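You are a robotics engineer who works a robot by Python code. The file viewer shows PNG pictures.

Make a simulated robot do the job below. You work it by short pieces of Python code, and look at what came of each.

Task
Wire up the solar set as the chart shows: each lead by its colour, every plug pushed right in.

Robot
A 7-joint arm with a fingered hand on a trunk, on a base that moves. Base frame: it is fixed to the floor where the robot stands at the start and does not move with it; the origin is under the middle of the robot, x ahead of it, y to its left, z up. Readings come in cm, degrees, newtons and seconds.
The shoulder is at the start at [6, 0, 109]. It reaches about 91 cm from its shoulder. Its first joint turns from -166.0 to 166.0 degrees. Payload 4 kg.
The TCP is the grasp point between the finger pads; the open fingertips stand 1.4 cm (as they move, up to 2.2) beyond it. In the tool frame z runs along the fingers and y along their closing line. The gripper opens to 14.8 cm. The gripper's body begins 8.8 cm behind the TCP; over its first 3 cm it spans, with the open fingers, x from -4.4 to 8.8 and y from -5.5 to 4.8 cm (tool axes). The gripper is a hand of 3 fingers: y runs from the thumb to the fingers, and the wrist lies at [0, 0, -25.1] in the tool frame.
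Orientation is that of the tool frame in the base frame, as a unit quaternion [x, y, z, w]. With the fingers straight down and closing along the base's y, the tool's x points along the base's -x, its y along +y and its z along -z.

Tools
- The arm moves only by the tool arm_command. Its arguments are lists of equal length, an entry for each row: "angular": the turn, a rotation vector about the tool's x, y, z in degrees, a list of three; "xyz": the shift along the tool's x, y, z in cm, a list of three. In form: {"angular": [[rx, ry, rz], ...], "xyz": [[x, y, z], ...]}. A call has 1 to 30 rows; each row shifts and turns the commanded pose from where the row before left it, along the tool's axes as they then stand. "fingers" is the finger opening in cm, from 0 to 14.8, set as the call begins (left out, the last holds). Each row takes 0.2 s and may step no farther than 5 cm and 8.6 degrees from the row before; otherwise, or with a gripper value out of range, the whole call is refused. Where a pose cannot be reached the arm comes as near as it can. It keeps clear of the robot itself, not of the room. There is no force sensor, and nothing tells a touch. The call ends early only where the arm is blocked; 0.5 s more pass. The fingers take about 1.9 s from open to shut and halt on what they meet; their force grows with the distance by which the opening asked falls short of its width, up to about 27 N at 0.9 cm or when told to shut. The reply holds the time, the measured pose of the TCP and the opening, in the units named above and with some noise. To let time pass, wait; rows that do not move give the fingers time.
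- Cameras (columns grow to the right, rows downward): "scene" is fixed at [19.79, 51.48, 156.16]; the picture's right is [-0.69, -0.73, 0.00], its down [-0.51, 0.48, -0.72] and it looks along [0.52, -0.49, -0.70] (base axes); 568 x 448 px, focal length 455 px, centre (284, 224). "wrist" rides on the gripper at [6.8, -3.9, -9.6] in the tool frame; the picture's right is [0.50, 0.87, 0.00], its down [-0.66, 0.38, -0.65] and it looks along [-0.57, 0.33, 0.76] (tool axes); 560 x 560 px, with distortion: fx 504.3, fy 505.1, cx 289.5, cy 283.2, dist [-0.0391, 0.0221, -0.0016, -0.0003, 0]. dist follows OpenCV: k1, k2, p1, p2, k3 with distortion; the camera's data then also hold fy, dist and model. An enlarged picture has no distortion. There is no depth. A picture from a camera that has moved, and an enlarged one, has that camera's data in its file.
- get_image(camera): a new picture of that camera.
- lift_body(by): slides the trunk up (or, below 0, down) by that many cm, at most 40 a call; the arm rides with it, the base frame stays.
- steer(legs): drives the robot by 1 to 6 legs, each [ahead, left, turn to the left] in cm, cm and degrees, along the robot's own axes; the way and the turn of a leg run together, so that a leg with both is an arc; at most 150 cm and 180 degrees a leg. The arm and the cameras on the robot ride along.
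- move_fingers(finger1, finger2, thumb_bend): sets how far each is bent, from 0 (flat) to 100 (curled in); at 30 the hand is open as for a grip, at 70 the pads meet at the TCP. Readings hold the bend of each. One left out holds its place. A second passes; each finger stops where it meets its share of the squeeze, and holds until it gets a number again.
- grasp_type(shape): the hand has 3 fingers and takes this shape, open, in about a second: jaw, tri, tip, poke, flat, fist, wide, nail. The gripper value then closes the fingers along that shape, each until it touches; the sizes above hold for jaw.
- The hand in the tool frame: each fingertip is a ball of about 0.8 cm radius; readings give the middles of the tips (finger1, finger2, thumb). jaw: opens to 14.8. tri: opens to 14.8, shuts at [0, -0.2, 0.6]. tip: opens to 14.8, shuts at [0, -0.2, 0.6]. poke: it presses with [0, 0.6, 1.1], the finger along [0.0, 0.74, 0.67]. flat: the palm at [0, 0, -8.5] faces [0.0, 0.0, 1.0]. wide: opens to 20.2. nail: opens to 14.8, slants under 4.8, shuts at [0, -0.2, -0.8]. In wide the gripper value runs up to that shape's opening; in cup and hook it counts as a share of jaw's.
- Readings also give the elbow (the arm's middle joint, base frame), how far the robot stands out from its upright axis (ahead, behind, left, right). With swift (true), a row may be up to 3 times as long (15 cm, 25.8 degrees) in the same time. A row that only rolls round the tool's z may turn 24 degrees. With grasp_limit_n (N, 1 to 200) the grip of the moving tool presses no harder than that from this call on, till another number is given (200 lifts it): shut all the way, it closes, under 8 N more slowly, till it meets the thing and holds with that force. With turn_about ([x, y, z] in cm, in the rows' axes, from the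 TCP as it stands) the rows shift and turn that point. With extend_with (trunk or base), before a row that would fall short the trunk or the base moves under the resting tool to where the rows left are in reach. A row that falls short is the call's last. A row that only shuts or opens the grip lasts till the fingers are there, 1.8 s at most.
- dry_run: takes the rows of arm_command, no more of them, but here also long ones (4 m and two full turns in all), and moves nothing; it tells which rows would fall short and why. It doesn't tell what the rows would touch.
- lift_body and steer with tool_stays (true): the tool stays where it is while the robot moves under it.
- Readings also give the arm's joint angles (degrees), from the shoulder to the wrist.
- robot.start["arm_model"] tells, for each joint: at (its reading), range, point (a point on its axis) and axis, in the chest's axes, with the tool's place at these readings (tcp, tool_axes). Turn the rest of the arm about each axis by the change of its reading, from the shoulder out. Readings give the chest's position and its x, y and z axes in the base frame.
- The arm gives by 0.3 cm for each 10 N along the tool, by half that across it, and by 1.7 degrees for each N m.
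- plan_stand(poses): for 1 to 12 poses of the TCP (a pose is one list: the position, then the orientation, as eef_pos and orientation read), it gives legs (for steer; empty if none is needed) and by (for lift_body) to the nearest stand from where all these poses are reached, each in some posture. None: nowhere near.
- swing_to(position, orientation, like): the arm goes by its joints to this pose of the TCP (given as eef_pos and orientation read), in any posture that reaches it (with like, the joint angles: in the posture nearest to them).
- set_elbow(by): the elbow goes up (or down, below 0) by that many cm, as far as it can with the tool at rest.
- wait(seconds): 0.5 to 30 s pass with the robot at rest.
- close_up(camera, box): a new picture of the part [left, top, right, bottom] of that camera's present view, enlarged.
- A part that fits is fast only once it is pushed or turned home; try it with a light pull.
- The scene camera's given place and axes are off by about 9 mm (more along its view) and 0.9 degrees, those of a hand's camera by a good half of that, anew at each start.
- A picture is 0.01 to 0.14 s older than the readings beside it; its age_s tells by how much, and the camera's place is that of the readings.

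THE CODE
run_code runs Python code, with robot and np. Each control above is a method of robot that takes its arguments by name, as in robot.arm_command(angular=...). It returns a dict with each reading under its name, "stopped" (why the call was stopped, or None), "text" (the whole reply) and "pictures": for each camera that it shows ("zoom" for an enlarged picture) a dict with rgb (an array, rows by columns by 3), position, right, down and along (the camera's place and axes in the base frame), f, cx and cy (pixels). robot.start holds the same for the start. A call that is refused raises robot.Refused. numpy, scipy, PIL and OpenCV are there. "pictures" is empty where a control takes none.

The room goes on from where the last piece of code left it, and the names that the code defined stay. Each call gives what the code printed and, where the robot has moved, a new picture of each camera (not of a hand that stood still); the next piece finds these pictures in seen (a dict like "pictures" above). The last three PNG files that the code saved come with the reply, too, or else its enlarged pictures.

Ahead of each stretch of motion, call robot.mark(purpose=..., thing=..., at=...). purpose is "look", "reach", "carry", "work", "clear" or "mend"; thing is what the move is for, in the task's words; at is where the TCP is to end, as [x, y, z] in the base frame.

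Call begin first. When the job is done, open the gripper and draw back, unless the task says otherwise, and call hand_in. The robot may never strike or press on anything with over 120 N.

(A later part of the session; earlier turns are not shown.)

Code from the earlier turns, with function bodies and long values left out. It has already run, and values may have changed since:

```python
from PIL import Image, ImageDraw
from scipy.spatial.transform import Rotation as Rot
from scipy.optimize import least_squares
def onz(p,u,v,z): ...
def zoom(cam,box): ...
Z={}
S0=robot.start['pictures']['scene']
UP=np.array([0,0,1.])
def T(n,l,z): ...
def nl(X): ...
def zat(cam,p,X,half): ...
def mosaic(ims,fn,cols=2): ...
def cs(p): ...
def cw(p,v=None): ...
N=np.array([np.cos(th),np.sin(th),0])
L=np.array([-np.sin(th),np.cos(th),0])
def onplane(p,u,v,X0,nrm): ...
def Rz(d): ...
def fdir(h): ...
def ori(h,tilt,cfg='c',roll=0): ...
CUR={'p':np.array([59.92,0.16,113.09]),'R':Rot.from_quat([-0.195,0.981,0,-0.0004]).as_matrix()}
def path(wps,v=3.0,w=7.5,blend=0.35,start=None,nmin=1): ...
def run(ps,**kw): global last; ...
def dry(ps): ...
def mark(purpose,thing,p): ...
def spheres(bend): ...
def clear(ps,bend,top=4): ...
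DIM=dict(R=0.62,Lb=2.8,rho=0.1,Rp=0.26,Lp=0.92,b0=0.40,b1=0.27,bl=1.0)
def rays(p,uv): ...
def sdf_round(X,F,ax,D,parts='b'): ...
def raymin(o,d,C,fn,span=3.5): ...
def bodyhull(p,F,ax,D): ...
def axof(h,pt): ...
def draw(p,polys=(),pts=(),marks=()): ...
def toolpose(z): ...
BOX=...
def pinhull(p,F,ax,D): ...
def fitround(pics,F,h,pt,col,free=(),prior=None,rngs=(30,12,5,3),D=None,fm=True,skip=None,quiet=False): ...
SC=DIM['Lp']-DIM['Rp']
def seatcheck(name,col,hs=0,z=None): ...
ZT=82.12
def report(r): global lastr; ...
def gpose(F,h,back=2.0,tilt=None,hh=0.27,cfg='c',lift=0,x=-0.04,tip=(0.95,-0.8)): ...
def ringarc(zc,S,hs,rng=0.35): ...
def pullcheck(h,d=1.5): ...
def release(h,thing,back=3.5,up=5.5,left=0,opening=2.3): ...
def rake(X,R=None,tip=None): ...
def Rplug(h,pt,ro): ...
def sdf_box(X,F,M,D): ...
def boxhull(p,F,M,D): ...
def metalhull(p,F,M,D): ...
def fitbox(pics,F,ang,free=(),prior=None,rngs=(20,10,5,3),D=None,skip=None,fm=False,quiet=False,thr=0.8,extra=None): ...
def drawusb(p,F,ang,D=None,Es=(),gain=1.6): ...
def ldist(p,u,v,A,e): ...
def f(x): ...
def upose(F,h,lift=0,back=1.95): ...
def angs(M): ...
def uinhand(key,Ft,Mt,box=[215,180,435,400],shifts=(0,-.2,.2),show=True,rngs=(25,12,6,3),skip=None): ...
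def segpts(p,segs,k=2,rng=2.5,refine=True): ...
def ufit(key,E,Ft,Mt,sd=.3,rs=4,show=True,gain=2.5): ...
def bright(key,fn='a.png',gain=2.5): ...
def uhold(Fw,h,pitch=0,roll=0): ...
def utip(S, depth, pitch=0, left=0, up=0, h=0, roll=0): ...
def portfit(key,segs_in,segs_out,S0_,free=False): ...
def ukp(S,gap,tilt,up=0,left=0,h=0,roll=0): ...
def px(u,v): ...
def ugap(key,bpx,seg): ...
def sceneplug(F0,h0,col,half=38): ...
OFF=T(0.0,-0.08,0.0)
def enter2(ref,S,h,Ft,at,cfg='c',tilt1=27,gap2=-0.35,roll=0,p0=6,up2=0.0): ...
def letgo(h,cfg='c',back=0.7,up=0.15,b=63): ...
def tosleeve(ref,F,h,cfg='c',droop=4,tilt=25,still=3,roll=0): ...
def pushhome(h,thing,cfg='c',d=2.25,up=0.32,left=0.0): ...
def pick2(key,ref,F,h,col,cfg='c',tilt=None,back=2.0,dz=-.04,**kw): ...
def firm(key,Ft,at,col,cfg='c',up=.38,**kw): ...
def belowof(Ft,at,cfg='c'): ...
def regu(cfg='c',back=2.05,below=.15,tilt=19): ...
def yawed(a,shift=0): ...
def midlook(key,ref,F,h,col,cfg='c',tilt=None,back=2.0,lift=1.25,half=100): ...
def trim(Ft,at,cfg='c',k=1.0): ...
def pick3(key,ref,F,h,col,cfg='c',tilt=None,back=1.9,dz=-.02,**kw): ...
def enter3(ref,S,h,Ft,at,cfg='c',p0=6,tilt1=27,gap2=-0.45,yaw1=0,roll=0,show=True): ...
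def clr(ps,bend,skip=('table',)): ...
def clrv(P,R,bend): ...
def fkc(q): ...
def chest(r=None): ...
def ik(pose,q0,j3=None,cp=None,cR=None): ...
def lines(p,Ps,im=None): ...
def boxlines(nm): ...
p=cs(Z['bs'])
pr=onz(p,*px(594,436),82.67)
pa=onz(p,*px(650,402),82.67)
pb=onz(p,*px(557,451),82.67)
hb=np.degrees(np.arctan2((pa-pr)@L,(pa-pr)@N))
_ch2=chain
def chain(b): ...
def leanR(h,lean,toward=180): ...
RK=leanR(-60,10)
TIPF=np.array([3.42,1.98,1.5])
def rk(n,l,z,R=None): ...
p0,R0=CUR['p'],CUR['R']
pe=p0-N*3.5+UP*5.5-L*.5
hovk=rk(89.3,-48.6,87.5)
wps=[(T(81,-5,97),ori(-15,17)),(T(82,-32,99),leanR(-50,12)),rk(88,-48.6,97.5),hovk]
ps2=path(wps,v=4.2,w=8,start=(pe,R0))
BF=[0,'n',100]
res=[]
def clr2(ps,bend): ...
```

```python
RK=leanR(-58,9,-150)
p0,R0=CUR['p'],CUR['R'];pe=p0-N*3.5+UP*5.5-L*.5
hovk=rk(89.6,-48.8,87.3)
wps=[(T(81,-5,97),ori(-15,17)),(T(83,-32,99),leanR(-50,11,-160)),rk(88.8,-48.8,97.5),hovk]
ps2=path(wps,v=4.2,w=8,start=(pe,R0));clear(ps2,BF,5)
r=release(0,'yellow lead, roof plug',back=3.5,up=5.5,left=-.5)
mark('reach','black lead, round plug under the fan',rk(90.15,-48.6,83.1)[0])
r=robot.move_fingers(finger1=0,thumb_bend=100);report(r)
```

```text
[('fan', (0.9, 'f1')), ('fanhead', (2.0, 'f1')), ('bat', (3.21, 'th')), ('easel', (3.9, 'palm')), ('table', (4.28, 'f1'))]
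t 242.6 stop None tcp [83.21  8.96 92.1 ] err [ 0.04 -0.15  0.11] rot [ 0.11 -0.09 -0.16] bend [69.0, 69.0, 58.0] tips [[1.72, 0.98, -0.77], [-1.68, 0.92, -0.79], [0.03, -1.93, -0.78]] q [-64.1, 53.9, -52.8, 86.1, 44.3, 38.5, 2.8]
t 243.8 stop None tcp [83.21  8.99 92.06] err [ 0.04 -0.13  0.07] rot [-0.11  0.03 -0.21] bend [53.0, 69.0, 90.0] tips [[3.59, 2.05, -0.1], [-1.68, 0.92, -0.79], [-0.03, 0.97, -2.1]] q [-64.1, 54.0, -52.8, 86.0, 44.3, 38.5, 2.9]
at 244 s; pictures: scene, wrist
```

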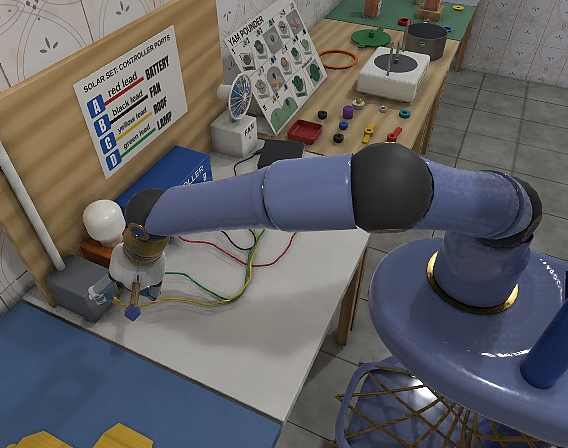

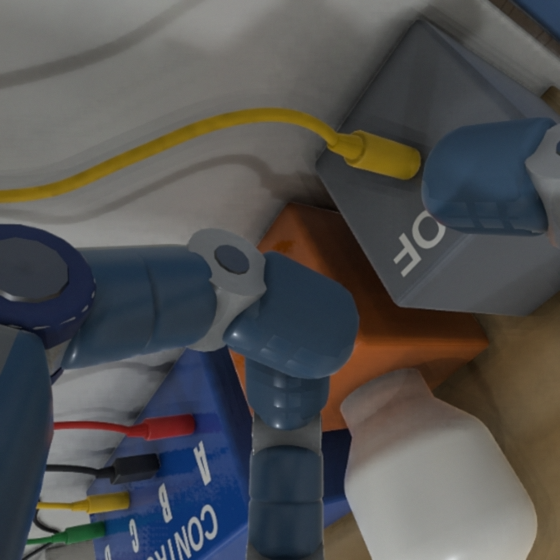

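```python
mid=(T(80.5,-41,99.5),leanR(-55,10,-155))
ps2=path([(T(80,-6,97.5),ori(-18,16)),mid],v=3.8,w=8);clear(ps2,[30,'n',100],4)
r=run(ps2)
print(r['text'])
mosaic([seatcheck('roof','y'),seatcheck('lamp','g')],'b.png',2)
```

```text
[('roof', (4.44, 'f1')), ('fanhead', (4.85, 'f1')), ('bulb', (4.94, 'f1')), ('bat', (5.19, 'f2'))]
t 247.6 stop None tcp [ 80.59 -41.18  99.7 ] err [ 0.09 -0.18  0.2 ] rot [-0.13  0.08 -0.04] bend [16.0, 69.0, 100.0] tips [[8.44, 4.87, -0.46], [-1.68, 0.92, -0.79], [0.1, 2.82, -3.81]] q [-6.5, 48.5, -58.3, 78.4, 51.3, 73.2, 0.7]
time: 247.6
eef_pos: [90.03, -9.25, 99.7]
orientation: [0.879, 0.469, 0.082, -0.026]
opening: 7.87
shape: fingers
bend: [16.0, 69.0, 100.0]
fingertips: [[8.44, 4.87, -0.46], [-1.68, 0.92, -0.79], [0.1, 2.82, -3.81]]
joint angles: [-6.5, 48.5, -58.3, 78.4, 51.3, 73.2, 0.7]
elbow: [58.06, 1.55, 129.92]
joints allow a turn about the tool's z of: [180.0, -240.0]
trunk travel left (down, up): [-52.5, 6.5]
robot x, y, heading: [28.03, -10.46, 22.5]
stands out: [68.6, 33.7, 32.8, 31.6]
chest position: [27.98, -10.83, 108.95]
chest axes: [[0.9237, 0.3832, -0.0001], [-0.3832, 0.9237, 0.0], [0.0001, 0.0001, 1.0]]
roof gap 0.01 pitch -3.8
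lamp gap 0.03 pitch -1.3
at 248 s; pictures: scene, wrist, b.png
```

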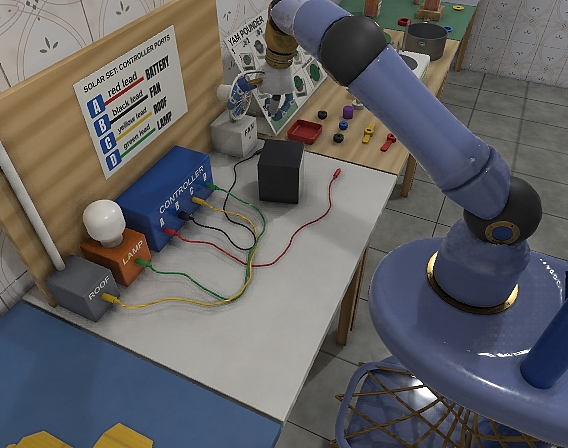

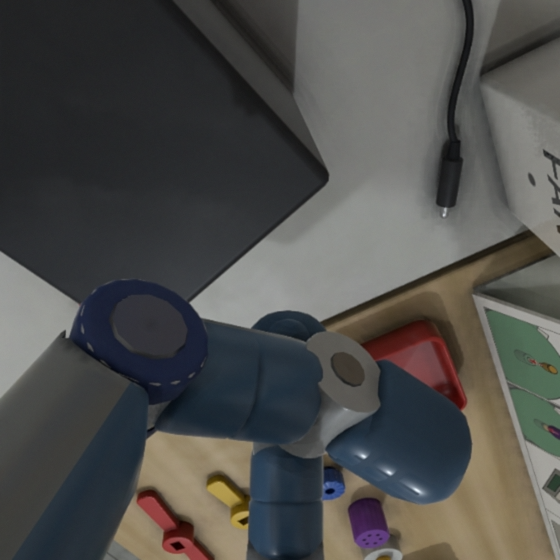

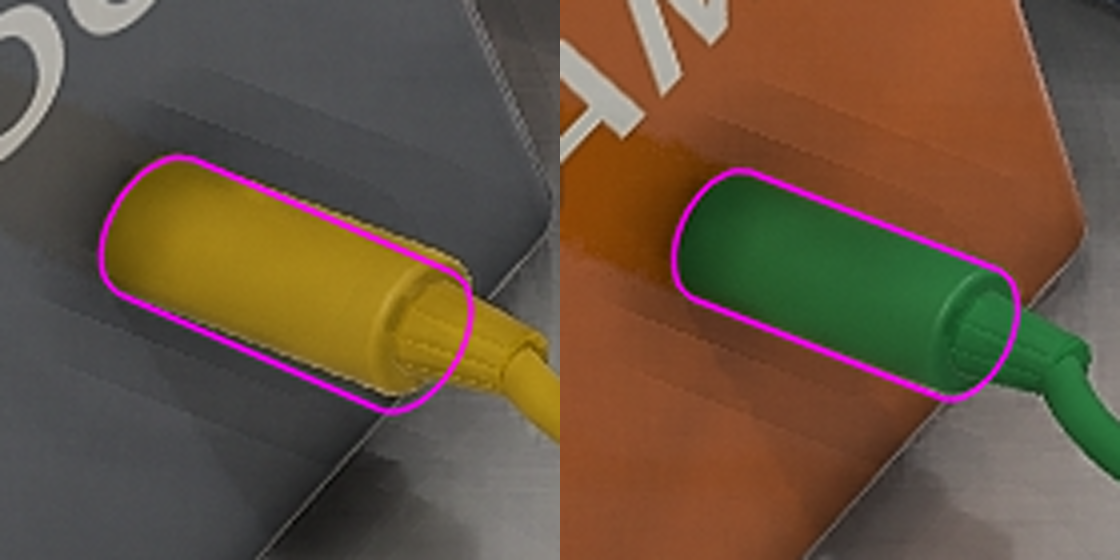

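```python
_ch3=chain
CH18=np.array([[3.95,-9.35],[7.7,-6.1],[8.9,-2.9],[9.55,-0.3]])
def chain(b):
    if isinstance(b,(int,float)) and b==18: return CH18
    return _ch3(b)
def clr3(ps,bend):
    S=spheres(bend);out={}
    for p,R in ps:
        X=nl(p+S[:,:3]@R.T);D={}
        for n,(c,a,hf,h) in BOX.items():
            q=(X[:,:2]-c)@Rz(a)[:2,:2];d=np.c_[np.abs(q)-hf,X[:,2]-ZT-h];dd=np.linalg.norm(np.maximum(d,0),axis=1)+np.minimum(d.max(1),0)-S[:,3]
            D[n]=np.where(S[:,4]==0,dd+1.3,dd) if n=='fan' else dd
        D['table']=np.where(S[:,4]==0,9,X[:,2]-ZT-S[:,3]+1.0)
        for n,dd in D.items():
            k=dd.argmin();key=n[:4]+'/'+['f1','f2','th','pa','cam'][int(S[k,4])];out[key]=min(out.get(key,99),round(float(dd[k]),2))
    return sorted(out.items(),key=lambda x:x[1])[:3]
res=[]
for b,tip in((18,(9.55,-.3)),(30,(8.2,.6))):
  TIPF=np.array([tip[0]*.866,tip[0]*.5,tip[1]])
  for h_ in(-60,-45,-35,-25,-15,-5):
    for ln,tw in[(0,0)]+[(a,t) for a in(6,12,18) for t in(0,-45,-90,-135,180,45)]:
        R=leanR(h_,ln,tw);res.append((clr3([rk(*w,R) for w in[(90.15,-48.6,87.5),(90.15,-48.6,83.1),(88,-50,83.1),(86,-51.3,83.1),(84,-52.5,83.1)]],[b,'n',100]),b,h_,ln,tw))
for x in sorted(res,key=lambda x:-x[0][0][1])[:12]: print(x)
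Z['b0']=zoom('wrist',[402,125,502,225]);bright('b0','a.png',1.5)
```

```text
([('bat/cam', 1.22), ('fanh/f1', 1.45), ('fan/f1', 1.65)], 18, -60, 12, -45)
([('tabl/f2', 1.14), ('fanh/f1', 1.45), ('fan/f1', 1.65)], 18, -60, 18, -90)
([('fanh/f1', 1.05), ('fan/f1', 1.25), ('bat/cam', 1.78)], 30, -60, 12, -90)
([('fanh/f1', 1.05), ('fan/f1', 1.25), ('ease/pa', 1.54)], 30, -60, 18, -90)
([('bat/cam', 0.8), ('fanh/f1', 0.84), ('fan/f1', 1.04)], 30, -60, 6, -45)
([('bat/cam', 0.79), ('fanh/f1', 1.05), ('fan/f1', 1.25)], 30, -60, 6, -90)
([('ease/pa', 0.74), ('fanh/pa', 0.76), ('fanh/f1', 1.04)], 18, -45, 18, 0)
([('bat/cam', 0.73), ('fanh/f1', 1.06), ('fan/f1', 1.26)], 18, -60, 18, 0)
([('tray/f2', 0.7), ('fanh/f1', 0.84), ('bat/cam', 0.92)], 30, -45, 6, -45)
([('bat/cam', 0.69), ('tabl/f2', 1.29), ('fanh/f1', 1.45)], 18, -60, 12, -90)
([('fanh/f1', 0.63), ('fan/f1', 0.83), ('ease/pa', 1.42)], 30, -60, 12, -45)
([('tray/f2', 0.52), ('bat/cam', 0.85), ('fanh/f1', 1.06)], 30, -45, 6, -90)
at 248 s; pictures: a.png
```

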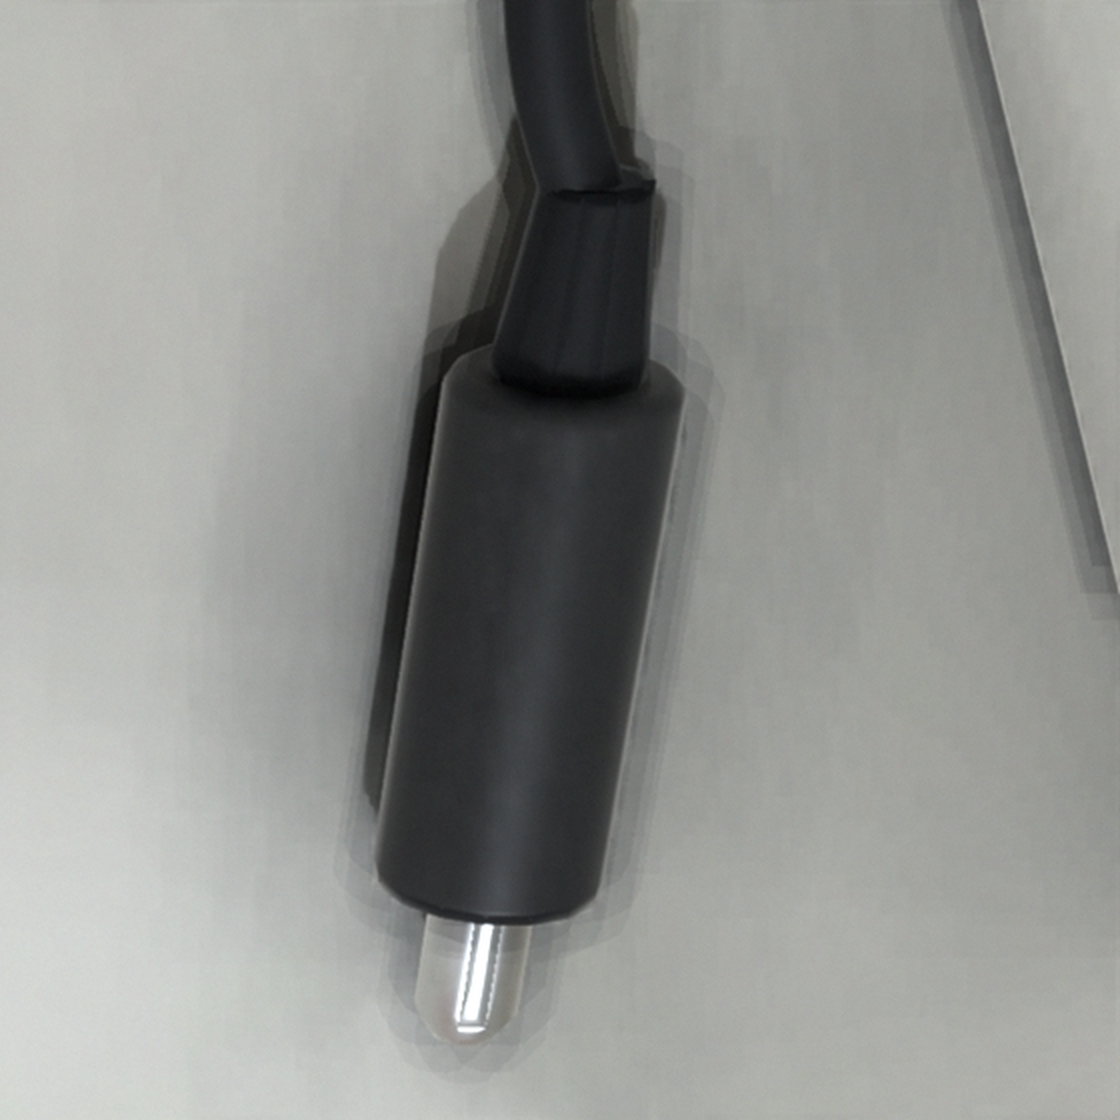

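```python
p=cw(Z['b0']);Fb=pr+fdir(hb)*2.82
Fb,hb,pt,D,Es=fitround([p],Fb,hb,1,'k',fm=False,rngs=(40,20,8,3),prior=lambda x:[(x[2]-82.68)/.03,(x[4]-1)/1.0]);print('rear',nl(Fb-fdir(hb)*2.82))
TIPF=np.array([7.1,4.1,0.6]);RK=leanR(-60,13,-95);BF=[30,'n',100]
print(clr3([rk(*w) for w in[(89.9,-48.7,87.5),(90.0,-48.7,83.1),(88,-50.4,83.1)]],BF))
hovk=rk(89.85,-48.7,86.3)
ps=path([rk(88.5,-48.9,98),rk(89.6,-48.7,92),hovk],v=3.2,w=7);clear(ps,BF,5);dry(ps+[rk(90,-48.7,83.1)])
r=robot.move_fingers(finger1=30);report(r)
```

```text
F [ 87.33 -50.91  84.17] h,pitch [-106.84  -14.76] {} n [256] med 0.33 sd [0.01 0.01 0.02 0.11 0.23]
rear [ 88.14 -48.21  84.17]
[('fanh/f1', 1.26), ('fan/f1', 1.46), ('tabl/f2', 1.97)]
[('fan', (0.31, 'f1')), ('fanhead', (1.41, 'f1')), ('bat', (2.91, 'th')), ('easel', (3.08, 'palm')), ('table', (3.28, 'f1'))]
10 rows every row is in reach
fingertips at the last pose, as now bent (base frame): [[103.2, -12.5, 84.3], [93.8, -18.0, 83.9], [96.4, -18.5, 86.7]]
t 248.9 stop None tcp [ 80.6  -41.16  99.71] err [ 0.1  -0.16  0.21] rot [-0.12 -0.03 -0.05] bend [27.0, 69.0, 100.0] tips [[7.35, 4.35, 0.46], [-1.68, 0.92, -0.79], [-0.05, 3.01, -3.82]] q [-6.6, 48.5, -58.3, 78.4, 51.3, 73.2, 0.7]
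at 249 s; pictures: scene, wrist
```

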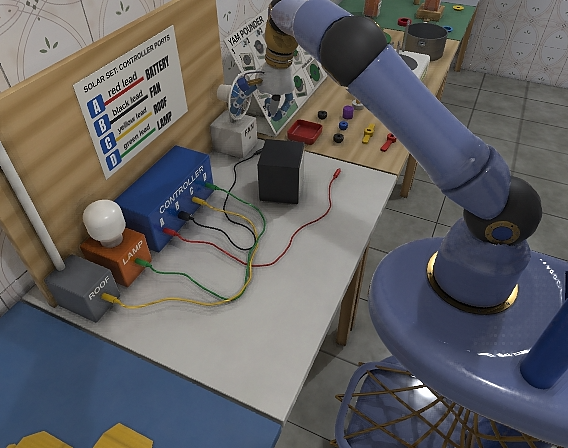

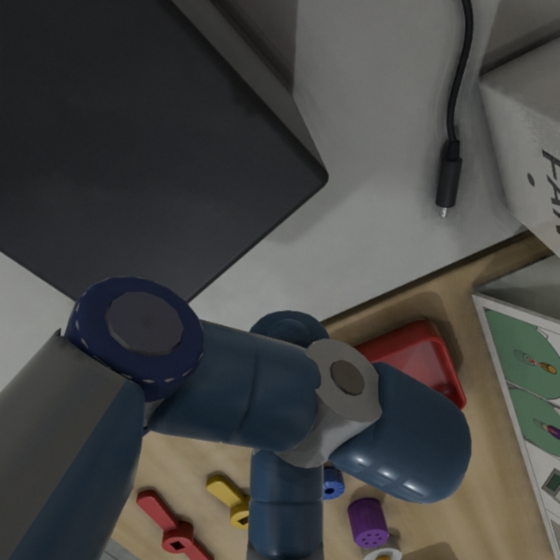

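```python
print(DIM,SC)
p=cw(Z['b0'])
E=segpts(Z['b0'],[(440,392,379,850),(684,410,602,880),(384,888,420,911),(440,918,540,922),(552,919,594,900),(446,376,485,349),(655,360,680,385)],rng=2)
o,d=rays(p,E)
def f(x):
    D=dict(DIM,R=x[3],Lb=x[4]);F=T(x[0],x[1],ZT+x[3]);ax=axof(x[2],0.5);e,t=raymin(o,d,F-ax*1.4,lambda X:sdf_round(X,F,ax,D));return e/t*p['f']
s=least_squares(f,[87.9,-52.3,-107,.6,2.82],loss='soft_l1');print(s.x,np.median(np.abs(s.fun)))
Fb=T(s.x[0],s.x[1],ZT+s.x[3]);hb=s.x[2];Db=dict(DIM,R=s.x[3],Lb=s.x[4]);print('rear',nl(Fb-fdir(hb)*s.x[4]))
print('pin',np.linalg.norm(onz(p,*px(466,1046),Fb[2])-Fb),np.linalg.norm(onz(p,*px(421,950),Fb[2])-onz(p,*px(528,962),Fb[2])))
ps_=cs(Z['bs'])
mosaic([draw(p,[bodyhull(p,Fb,axof(hb,.5),Db),pinhull(p,Fb,axof(hb,.5),Db)],[E]),draw(ps_,[bodyhull(ps_,Fb,axof(hb,.5),Db)])],'a.png')
pw=cw(seen['wrist']);print('fan corner',nl(onz(pw,481,77,ZT)),'socket',nl(onplane(pw,532,180,T(91.4,0,0),N)),'bat corner top',nl(onz(pw,328,178,ZT+11.5)))
```

```text
{'R': 0.6, 'Lb': 2.82, 'rho': 0.083, 'Rp': 0.275, 'Lp': 0.9, 'b0': 0.4, 'b1': 0.27, 'bl': 1.0} 0.625
[  87.62  -52.01 -113.79    0.59    2.81] 0.27135786542318446
rear [ 88.75 -49.44  82.71]
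pin 0.9647058866953244 0.6250336441172889
fan corner [ 91.51 -46.06  82.12] socket [ 91.4  -50.71  86.17] bat corner top [ 81.94 -42.42  93.62]
at 249 s; pictures: a.png
```

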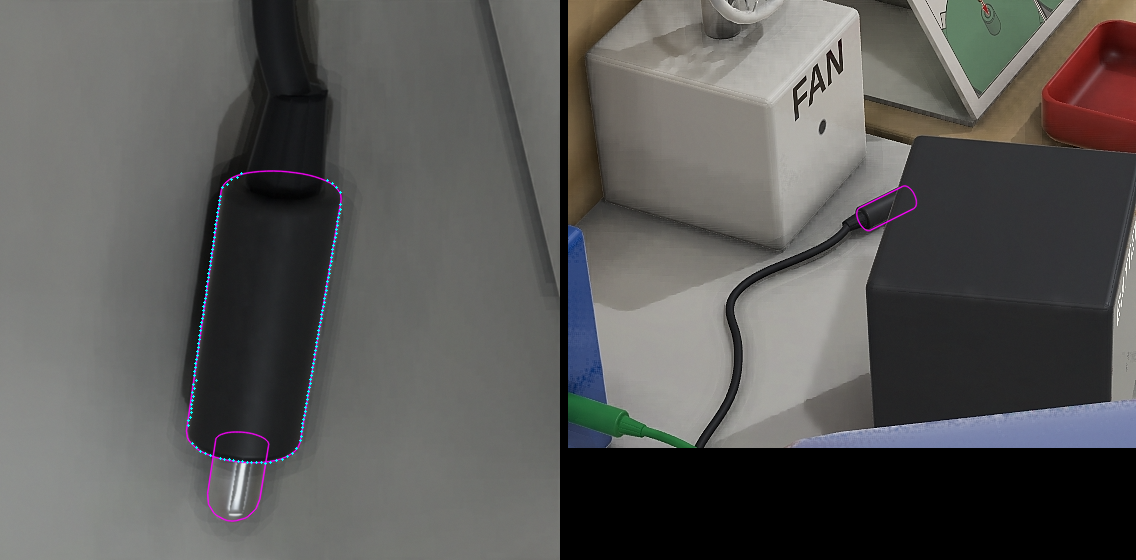

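```python
ps=path([rk(88.5,-48.9,98),rk(89.7,-48.7,92),rk(89.95,-48.7,86.5)],v=3.2,w=7)+[rk(90.0,-48.7,z_) for z_ in(85.3,84.3,83.6,83.2)]
ps=[(p_-OFF,R_) for p_,R_ in ps]
mark('reach','black lead, round plug under the fan',ps[-1][0])
r=run(ps)
Z['b1']=zat('scene',cs(S0),T(88,-49,84),38)
pe=rk(87.9,-50.4,83.2);mark('work','black lead, draw the round plug out from the fan box',pe[0])
Pw,Rw=toolpose(zoom('wrist',[0,0,560,560]));print('tip',nl(Pw+Rw@np.array(r['fingertips'][0])))
Image.fromarray(Z['b1']['rgb']).resize((1136,896),Image.LANCZOS).save('a.png')
```

```text
t 251.9 stop None tcp [ 81.84 -48.78  83.79] err [ 0.05 -0.04  0.17] rot [ 0.04 -0.05 -0.04] bend [30.0, 69.0, 100.0] tips [[7.05, 4.11, 0.62], [-1.68, 0.92, -0.79], [-0.04, 2.86, -3.74]] q [17.1, 74.9, -48.7, 47.5, 58.6, 82.4, 6.9]
tip [ 89.99 -48.59  83.23]
at 252 s; pictures: scene, wrist, a.png
```

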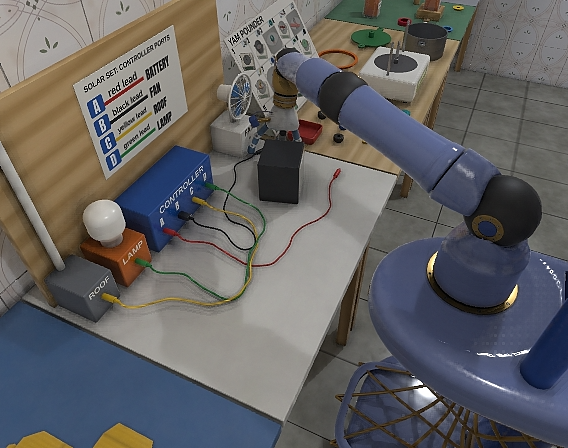

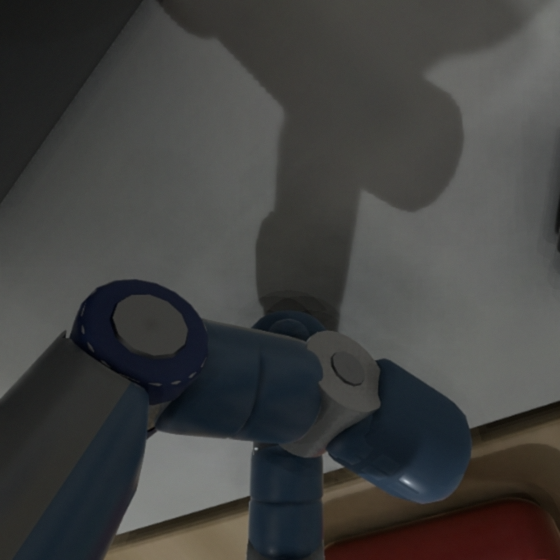

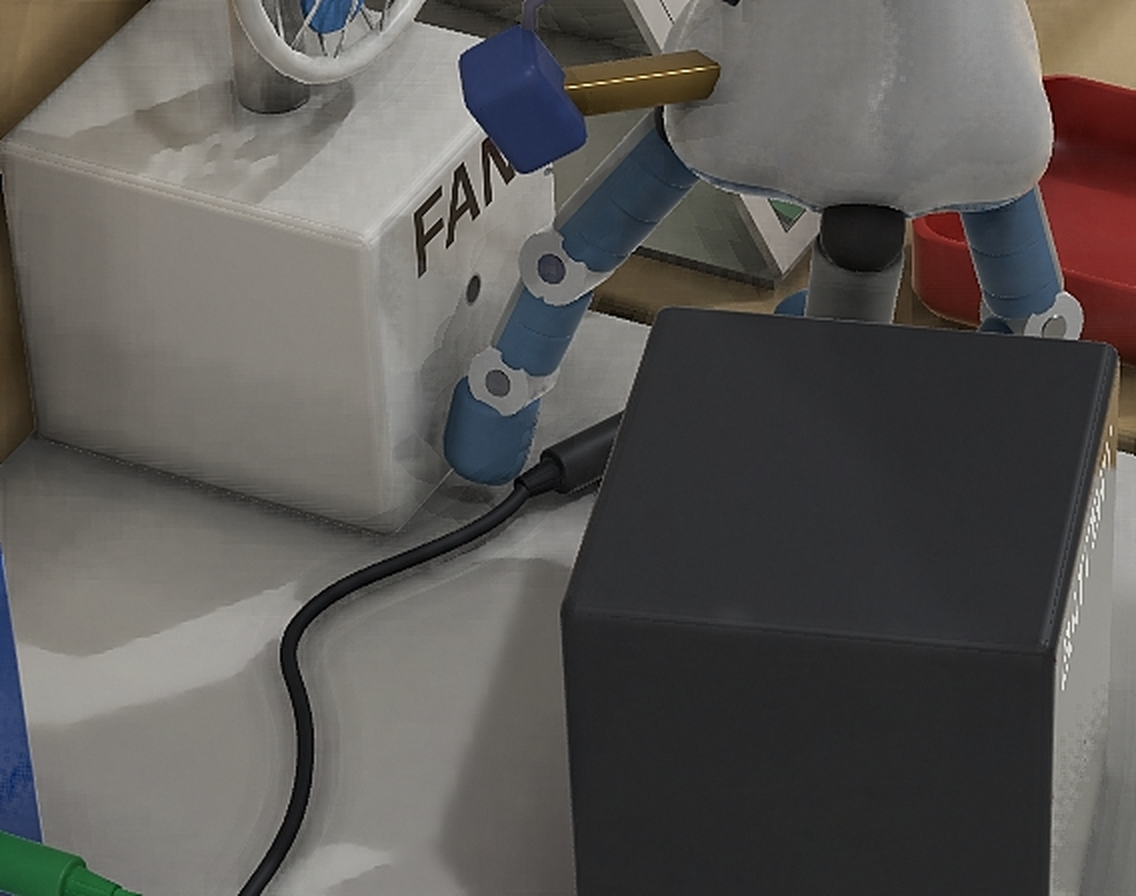

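```python
p0,R0=CUR['p'],CUR['R'];dv=T(-2.0,-2.0,0)
r=run([(p0+dv*s-UP*.17,R0) for s in(.08,.25,.45,.65,.85,1)])
r=robot.move_fingers(finger1=43);report(r)
Z['b2']=zoom('wrist',[300,60,560,320]);Pw,Rw=toolpose(Z['b2']);print('tip',nl(Pw+Rw@np.array(r['fingertips'][0])))
bright('b2','a.png',2)
```

```text
t 253.6 stop None tcp [ 79.92 -50.81  83.46] err [ 0.12 -0.07  0.01] rot [ 0.05 -0.29  0.04] bend [30.0, 69.0, 100.0] tips [[7.05, 4.11, 0.62], [-1.68, 0.92, -0.79], [0.02, 2.85, -3.84]] q [18.5, 73.9, -48.5, 50.8, 58.0, 81.6, 3.0]
t 254.8 stop None tcp [ 79.92 -50.8   83.45] err [ 0.13 -0.06 -0.  ] rot [ 0.17 -0.16 -0.05] bend [35.0, 69.0, 100.0] tips [[6.22, 3.63, 0.7], [-1.68, 0.92, -0.79], [0.02, 2.85, -3.84]] q [18.5, 73.9, -48.5, 50.7, 58.0, 81.6, 3.1]
tip [ 87.01 -50.43  83.  ]
at 255 s; pictures: scene, wrist, a.png
```

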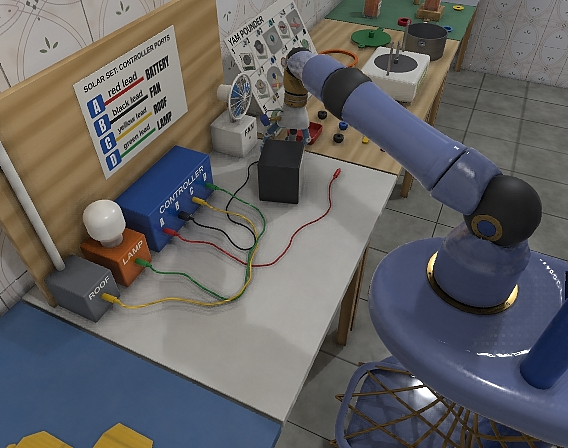

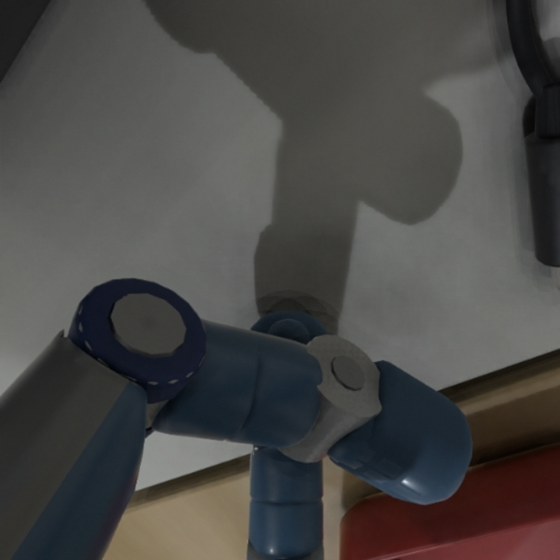

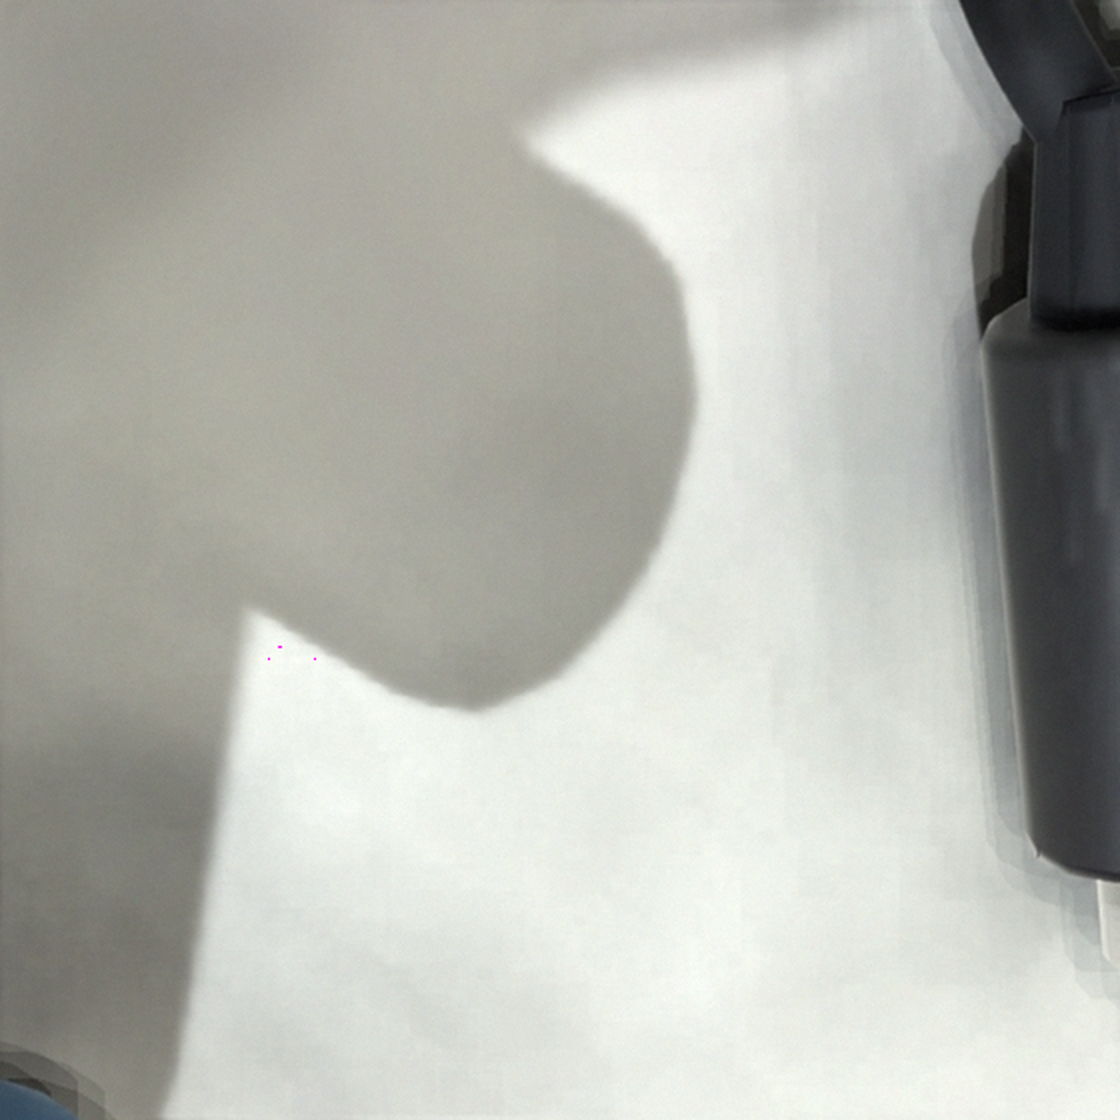

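```python
def fitflat(key,segs,x0,rng=2,show=True):
    p=cw(Z[key]);E=segpts(Z[key],segs,rng=rng);o,d=rays(p,E)
    def f(x):
        F=T(x[0],x[1],82.70);ax=axof(x[2],0.5);e,t=raymin(o,d,F-ax*1.4,lambda X:sdf_round(X,F,ax,DIM));return e/t*p['f']
    s=least_squares(f,x0,loss='soft_l1');F=T(*s.x[:2],82.70);h=s.x[2];print('F',nl(F),'h %.1f'%h,'rear',nl(F-fdir(h)*2.82),'pinch',nl(F-fdir(h)*2),'med %.2f'%np.median(np.abs(s.fun)))
    if show: mosaic([draw({'rgb':np.clip(p['rgb']*1.8,0,255).astype(np.uint8)},[bodyhull(p,F,axof(h,.5),DIM),pinhull(p,F,axof(h,.5),DIM)],[E])],'a.png',1)
    return F,h
Fb,hb=fitflat('b2',[(984,350,1029,830),(1045,860,1075,874),(1082,877,1115,881),(990,326,1025,300)],[86,-53.5,-90])
```

```text
F [ 85.31 -53.57  82.7 ] h -101.7 rear [ 85.88 -50.81  82.7 ] pinch [ 85.71 -51.61  82.7 ] med 0.22
at 255 s; pictures: a.png
```

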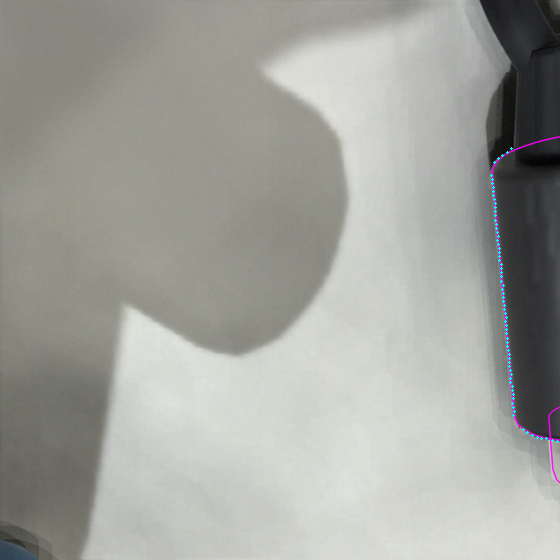

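```python
p0,R0=CUR['p'],CUR['R'];dv=T(0,-1.9,0)
r=run([(p0+dv*s,R0) for s in(.15,.35,.55,.75,.9,1)])
Z['b3']=zoom('wrist',[300,40,560,300]);Pw,Rw=toolpose(Z['b3']);print('tip',nl(Pw+Rw@np.array(r['fingertips'][0])))
bright('b3','a.png',2)
```

```text
t 257.8 stop None tcp [ 79.95 -52.62  83.6 ] err [0.16 0.01 0.15] rot [ 0.17 -0.16 -0.05] bend [43.0, 69.0, 100.0] tips [[4.97, 2.91, 0.59], [-1.68, 0.92, -0.79], [0.02, 2.85, -3.84]] q [22.5, 76.2, -48.2, 43.6, 57.6, 83.9, 4.8]
tip [ 85.63 -52.52  83.06]
at 258 s; pictures: scene, wrist, a.png
```

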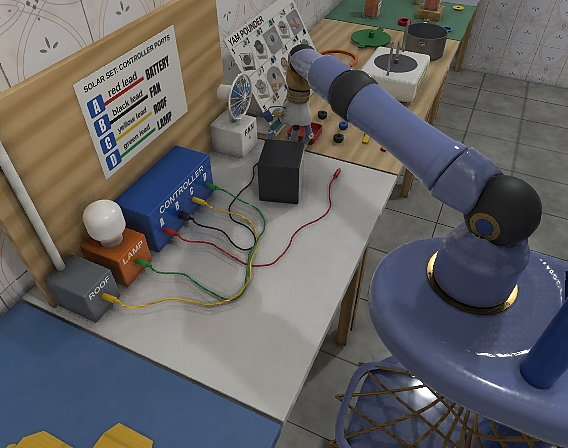

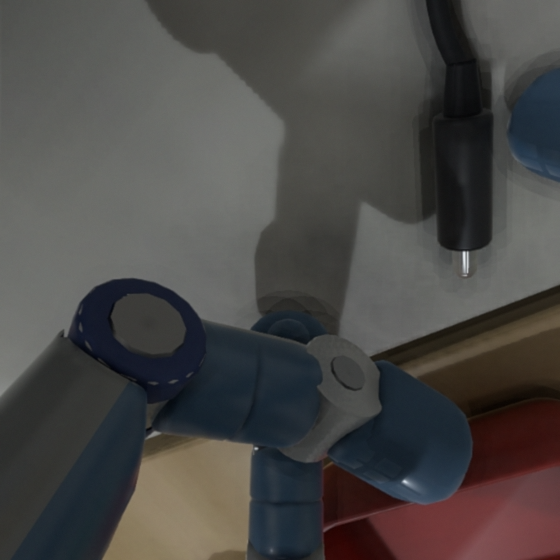

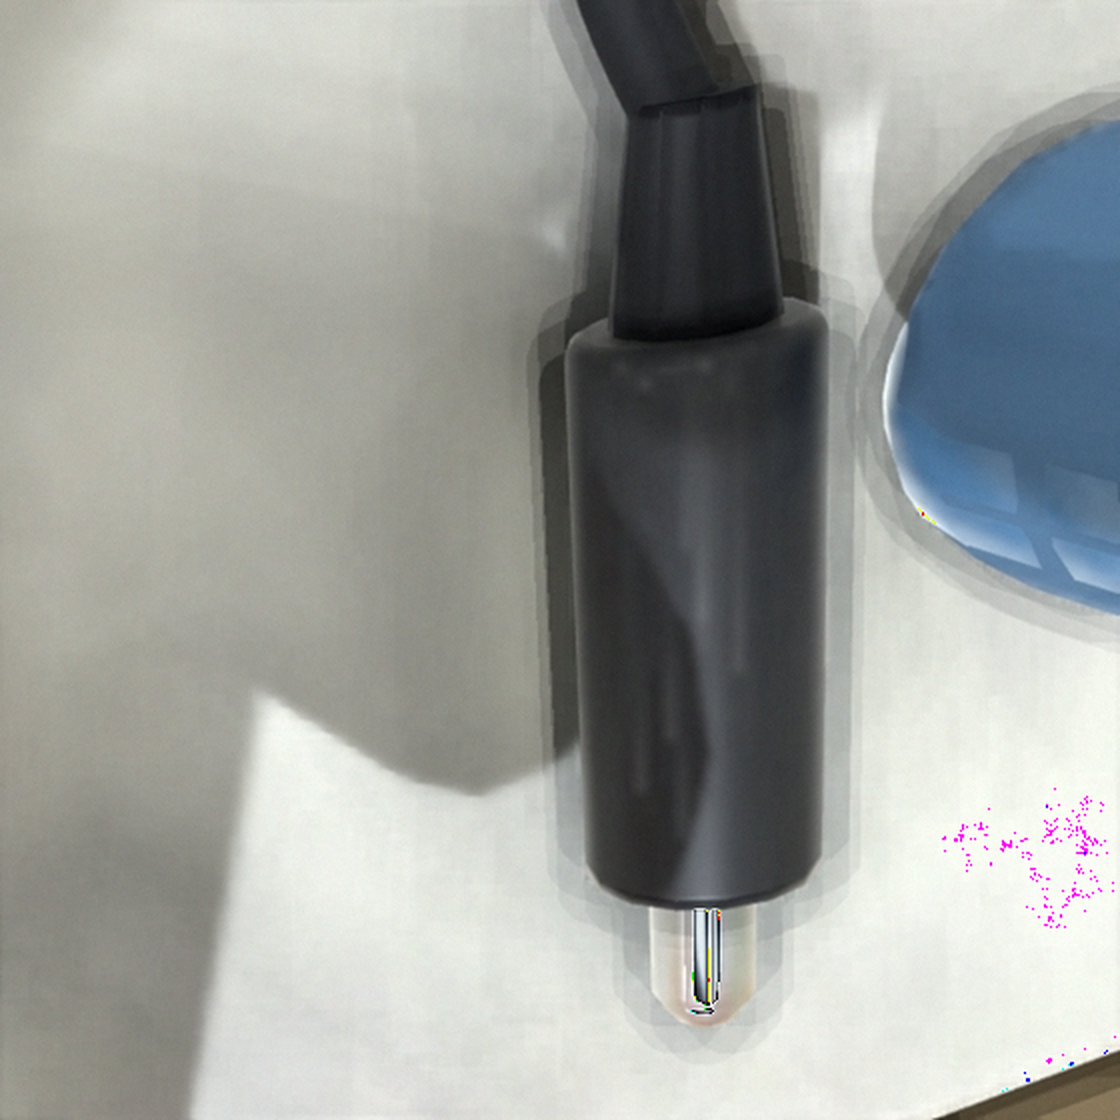

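```python
def bright(key,fn='a.png',gain=2.5):
    im=Z[key]['rgb'].astype(float);Image.fromarray(np.clip(im*gain,0,255).astype(np.uint8)).resize((1120,1120),Image.LANCZOS).save(fn)
Fb,hb=fitflat('b3',[(565,360,586,855),(829,335,822,850),(600,886,650,905),(660,908,755,903),(768,899,812,873)],[83.5,-54.6,-102])
pw=cw(seen['wrist']);print('edge',nl(onz(pw,540,295,ZT)),nl(onz(pw,400,347,ZT)))
def table(tilt,l,ns,hs):
    print('tilt',tilt,'l',l,hs)
    for n in ns:
        row=[]
        for h_ in hs:
            c=clr([gpose(T(n,l,82.68)+fdir(h_)*2,h_,tilt=tilt,lift=x) for x in(0,3.4)],['n','n',100]);row.append('%4.1f %-8s'%c)
        print('  n',n,' '.join(row))
for tl in(19,14): table(tl,-53,(84,83,82,81,80,79,78),(-120,-105,-95,-85,-75,-65))
```

```text
F [ 83.39 -54.32  82.7 ] h -109.1 rear [ 84.31 -51.66  82.7 ] pinch [ 84.04 -52.43  82.7 ] med 0.64
edge [ 84.56 -56.83  82.12] [ 80.82 -56.82  82.12]
tilt 19 l -53 (-120, -105, -95, -85, -75, -65)
  n 84 -3.7 fan/cam  -2.7 fan/cam  -1.5 fan/cam  -0.1 fan/cam   1.1 bat/pa    1.2 bat/pa  
  n 83 -2.7 fan/cam  -2.6 fan/cam  -1.3 fan/cam   0.6 fan/cam   0.8 bat/pa    0.9 bat/pa  
  n 82 -2.7 fan/cam  -1.6 fan/cam  -0.4 fan/cam   0.7 bat/pa    0.5 bat/pa    0.6 bat/pa  
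  n 81 -1.8 fan/cam  -0.6 fan/cam   0.5 fan/cam   0.4 bat/pa    0.3 bat/pa    0.4 bat/pa  
  n 80 -0.8 fan/cam   0.4 fan/cam   0.3 bat/pa    0.1 bat/pa   -0.0 bat/pa   -0.5 bat/cam 
  n 79  0.2 fan/cam   0.4 bat/pa    0.0 bat/pa   -0.1 bat/pa   -0.3 bat/pa   -1.5 bat/cam 
  n 78  0.8 bat/pa    0.1 bat/pa   -0.3 bat/pa   -0.4 bat/pa   -0.6 bat/pa   -1.9 bat/cam 
tilt 14 l -53 (-120, -105, -95, -85, -75, -65)
  n 84 -3.4 fan/cam  -2.4 fan/cam  -2.1 fan/cam  -0.7 fan/cam   1.1 fan/cam   1.5 fan/f1  
  n 83 -2.4 fan/cam  -2.1 fan/cam  -1.4 fan/cam   0.1 fan/cam   1.7 bat/pa    1.8 bat/pa  
  n 82 -2.1 fan/cam  -1.5 fan/cam  -0.4 fan/cam   1.0 fan/cam   1.4 bat/pa    1.5 bat/pa  
  n 81 -1.5 fan/cam  -0.5 fan/cam   0.6 fan/cam   1.3 bat/pa    1.1 bat/pa    0.9 bat/cam 
  n 80 -0.5 fan/cam   0.5 fan/cam   1.1 bat/pa    1.0 bat/pa    0.9 bat/pa   -0.1 bat/cam 
  n 79  0.5 fan/cam   1.2 bat/pa    0.8 bat/pa    0.7 bat/pa    0.6 bat/pa   -0.9 bat/cam 
  n 78  1.4 bat/pa    0.9 bat/pa    0.6 bat/pa    0.4 bat/pa    0.1 bat/cam  -1.3 bat/cam
at 258 s; pictures: a.png
```

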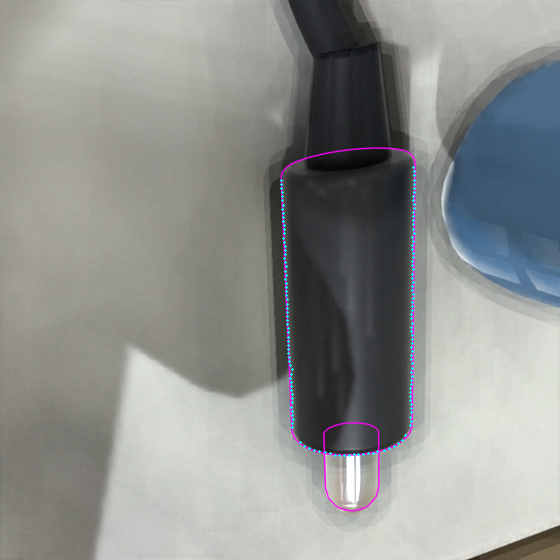

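```python
p0,R0=CUR['p'],CUR['R']
W=[p0+T(.25,.6,0),p0+T(.45,1.4,-.05),p0+T(.3,2.0,-.1)]+[p0+T(-d,2.05-.12*d,-.1) for d in(.2,.7,1.2,1.6,1.9)]
print(clr3([(w,R0) for w in W],[43,'n',100]))
if clr3([(w,R0) for w in W],[43,'n',100])[0][1]>0.8:
    mark('work','black lead, turn the round plug on the table',W[-1]);r=run([(w,R0) for w in W])
    Z['b4']=zoom('wrist',[340,80,560,300]);Pw,Rw=toolpose(Z['b4']);print('tip',nl(Pw+Rw@np.array(r['fingertips'][0])))
    bright('b4','a.png',2)
```

```text
[('bat/cam', 1.69), ('tabl/f2', 1.8), ('tray/f2', 1.84)]
t 259.9 stop None tcp [ 78.   -51.04  83.36] err [ 0.11 -0.23  0.01] rot [ 0.28 -0.27  0.05] bend [43.0, 69.0, 100.0] tips [[5.08, 2.87, 0.58], [-1.68, 0.92, -0.79], [0.02, 2.85, -3.84]] q [16.8, 71.7, -49.7, 57.7, 58.7, 80.0, -1.1]
tip [ 83.63 -50.66  82.97]
at 260 s; pictures: scene, wrist, a.png
```

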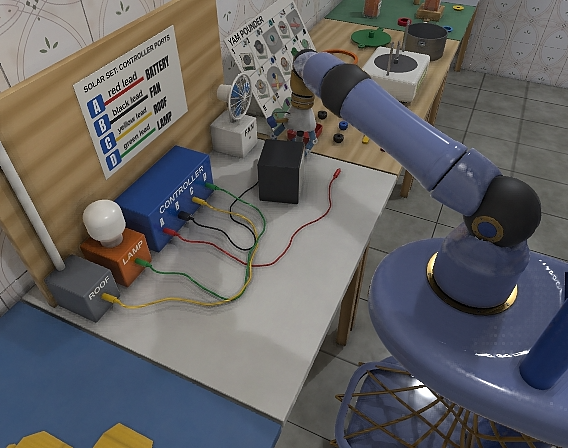

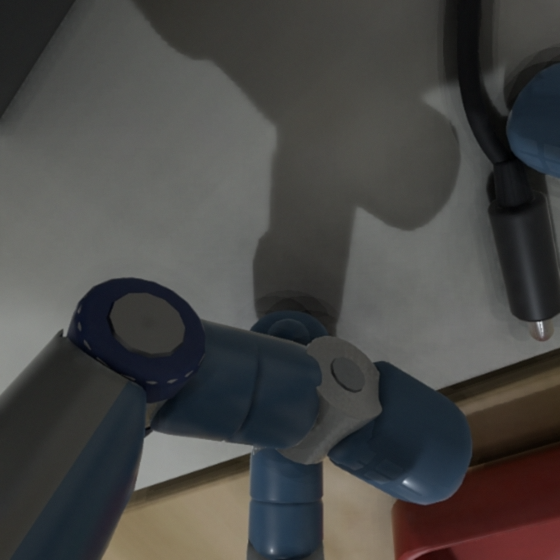

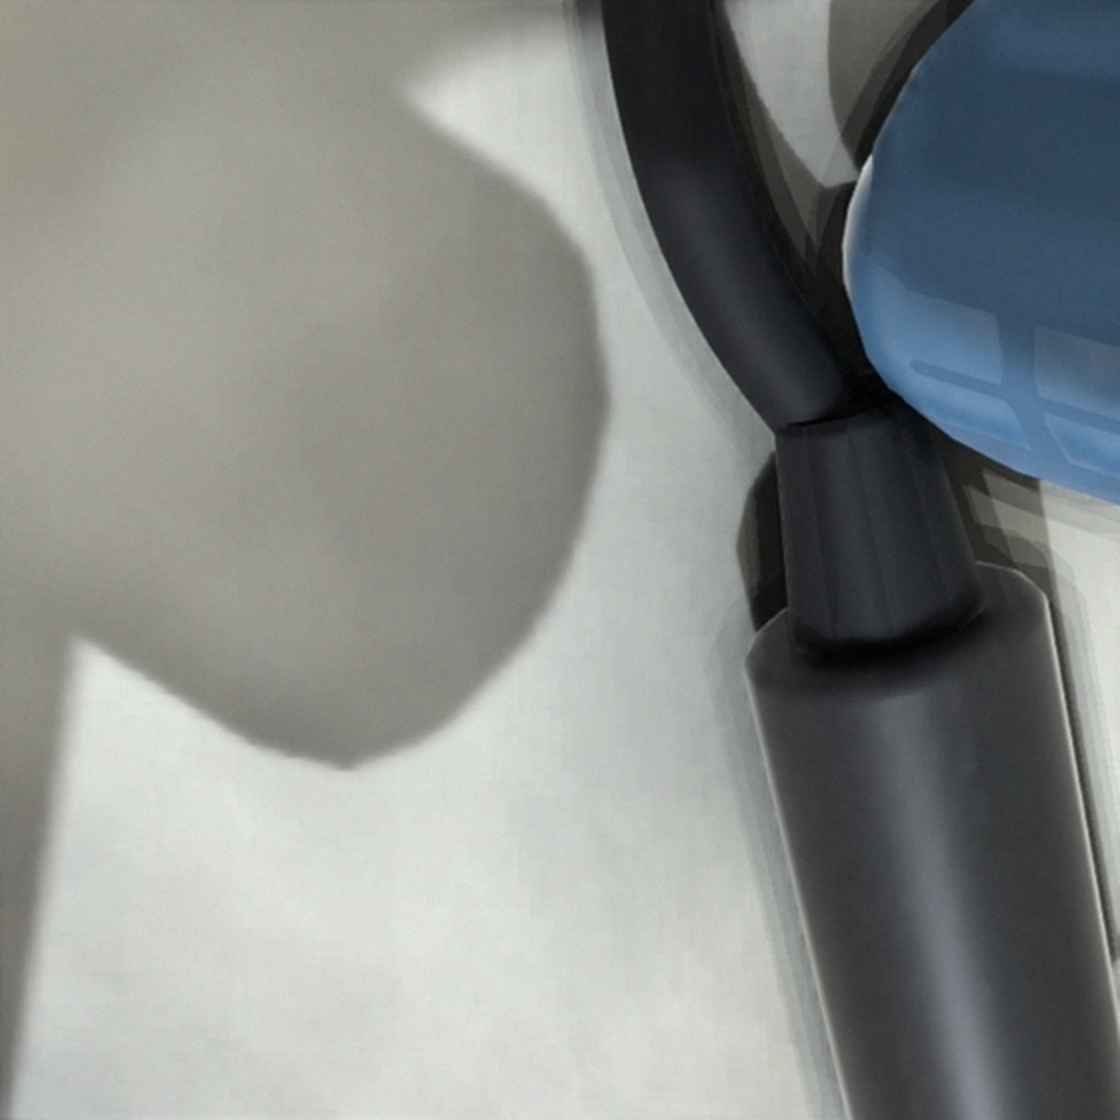

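```python
Fb,hb=fitflat('b4',[(748,680,846,1112),(1051,620,1116,1030),(752,645,785,612),(985,563,1020,573)],[83,-54.6,-90])
for tl in(19,16,13):
    print(tl,[ (dh,clr([gpose(Fb-fdir(hb)*2+fdir(hb+dh)*2,hb+dh,tilt=tl,lift=x) for x in(0,3.4)],['n','n',100])) for dh in(0,6)])
```

```text
F [ 82.24 -54.89  82.7 ] h -97.3 rear [ 82.6  -52.09  82.7 ] pinch [ 82.49 -52.91  82.7 ] med 0.99
19 [(0, (np.float64(-1.225657883962006), 'fan/cam')), (6, (np.float64(-0.1643782821162938), 'fan/cam'))]
16 [(0, (np.float64(-1.2173571862695436), 'fan/cam')), (6, (np.float64(-0.351736084159753), 'fan/cam'))]
13 [(0, (np.float64(-1.1622746790783327), 'fan/cam')), (6, (np.float64(-0.4626461463316236), 'fan/cam'))]
at 260 s; pictures: a.png
```

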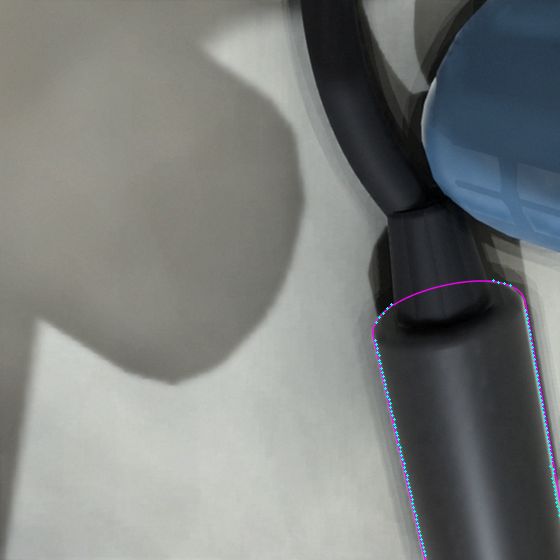

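```python
p0,R0=CUR['p'],CUR['R']
W=[p0+T(-d,-.2*d,0) for d in(.3,.8,1.3,1.7,2.0)]
c=clr3([(w,R0) for w in W],[43,'n',100]);print(c)
if c[0][1]>0.7:
    mark('work','black lead, turn the round plug on the table',W[-1]);r=run([(w,R0) for w in W])
    Z['b5']=zoom('wrist',[340,130,560,350]);Pw,Rw=toolpose(Z['b5']);print('tip',nl(Pw+Rw@np.array(r['fingertips'][0])))
    bright('b5','a.png',2)
```

```text
[('bat/cam', 1.53), ('tabl/f2', 1.8), ('tray/f2', 3.04)]
t 261.4 stop None tcp [ 76.05 -51.26  83.44] err [ 0.16 -0.05  0.09] rot [ 0.17 -0.28  0.04] bend [43.0, 69.0, 100.0] tips [[4.95, 2.84, 0.67], [-1.68, 0.92, -0.79], [0.02, 2.85, -3.84]] q [16.4, 69.7, -49.7, 63.2, 58.2, 78.4, -4.8]
tip [ 81.59 -51.19  82.85]
at 261 s; pictures: scene, wrist, a.png
```

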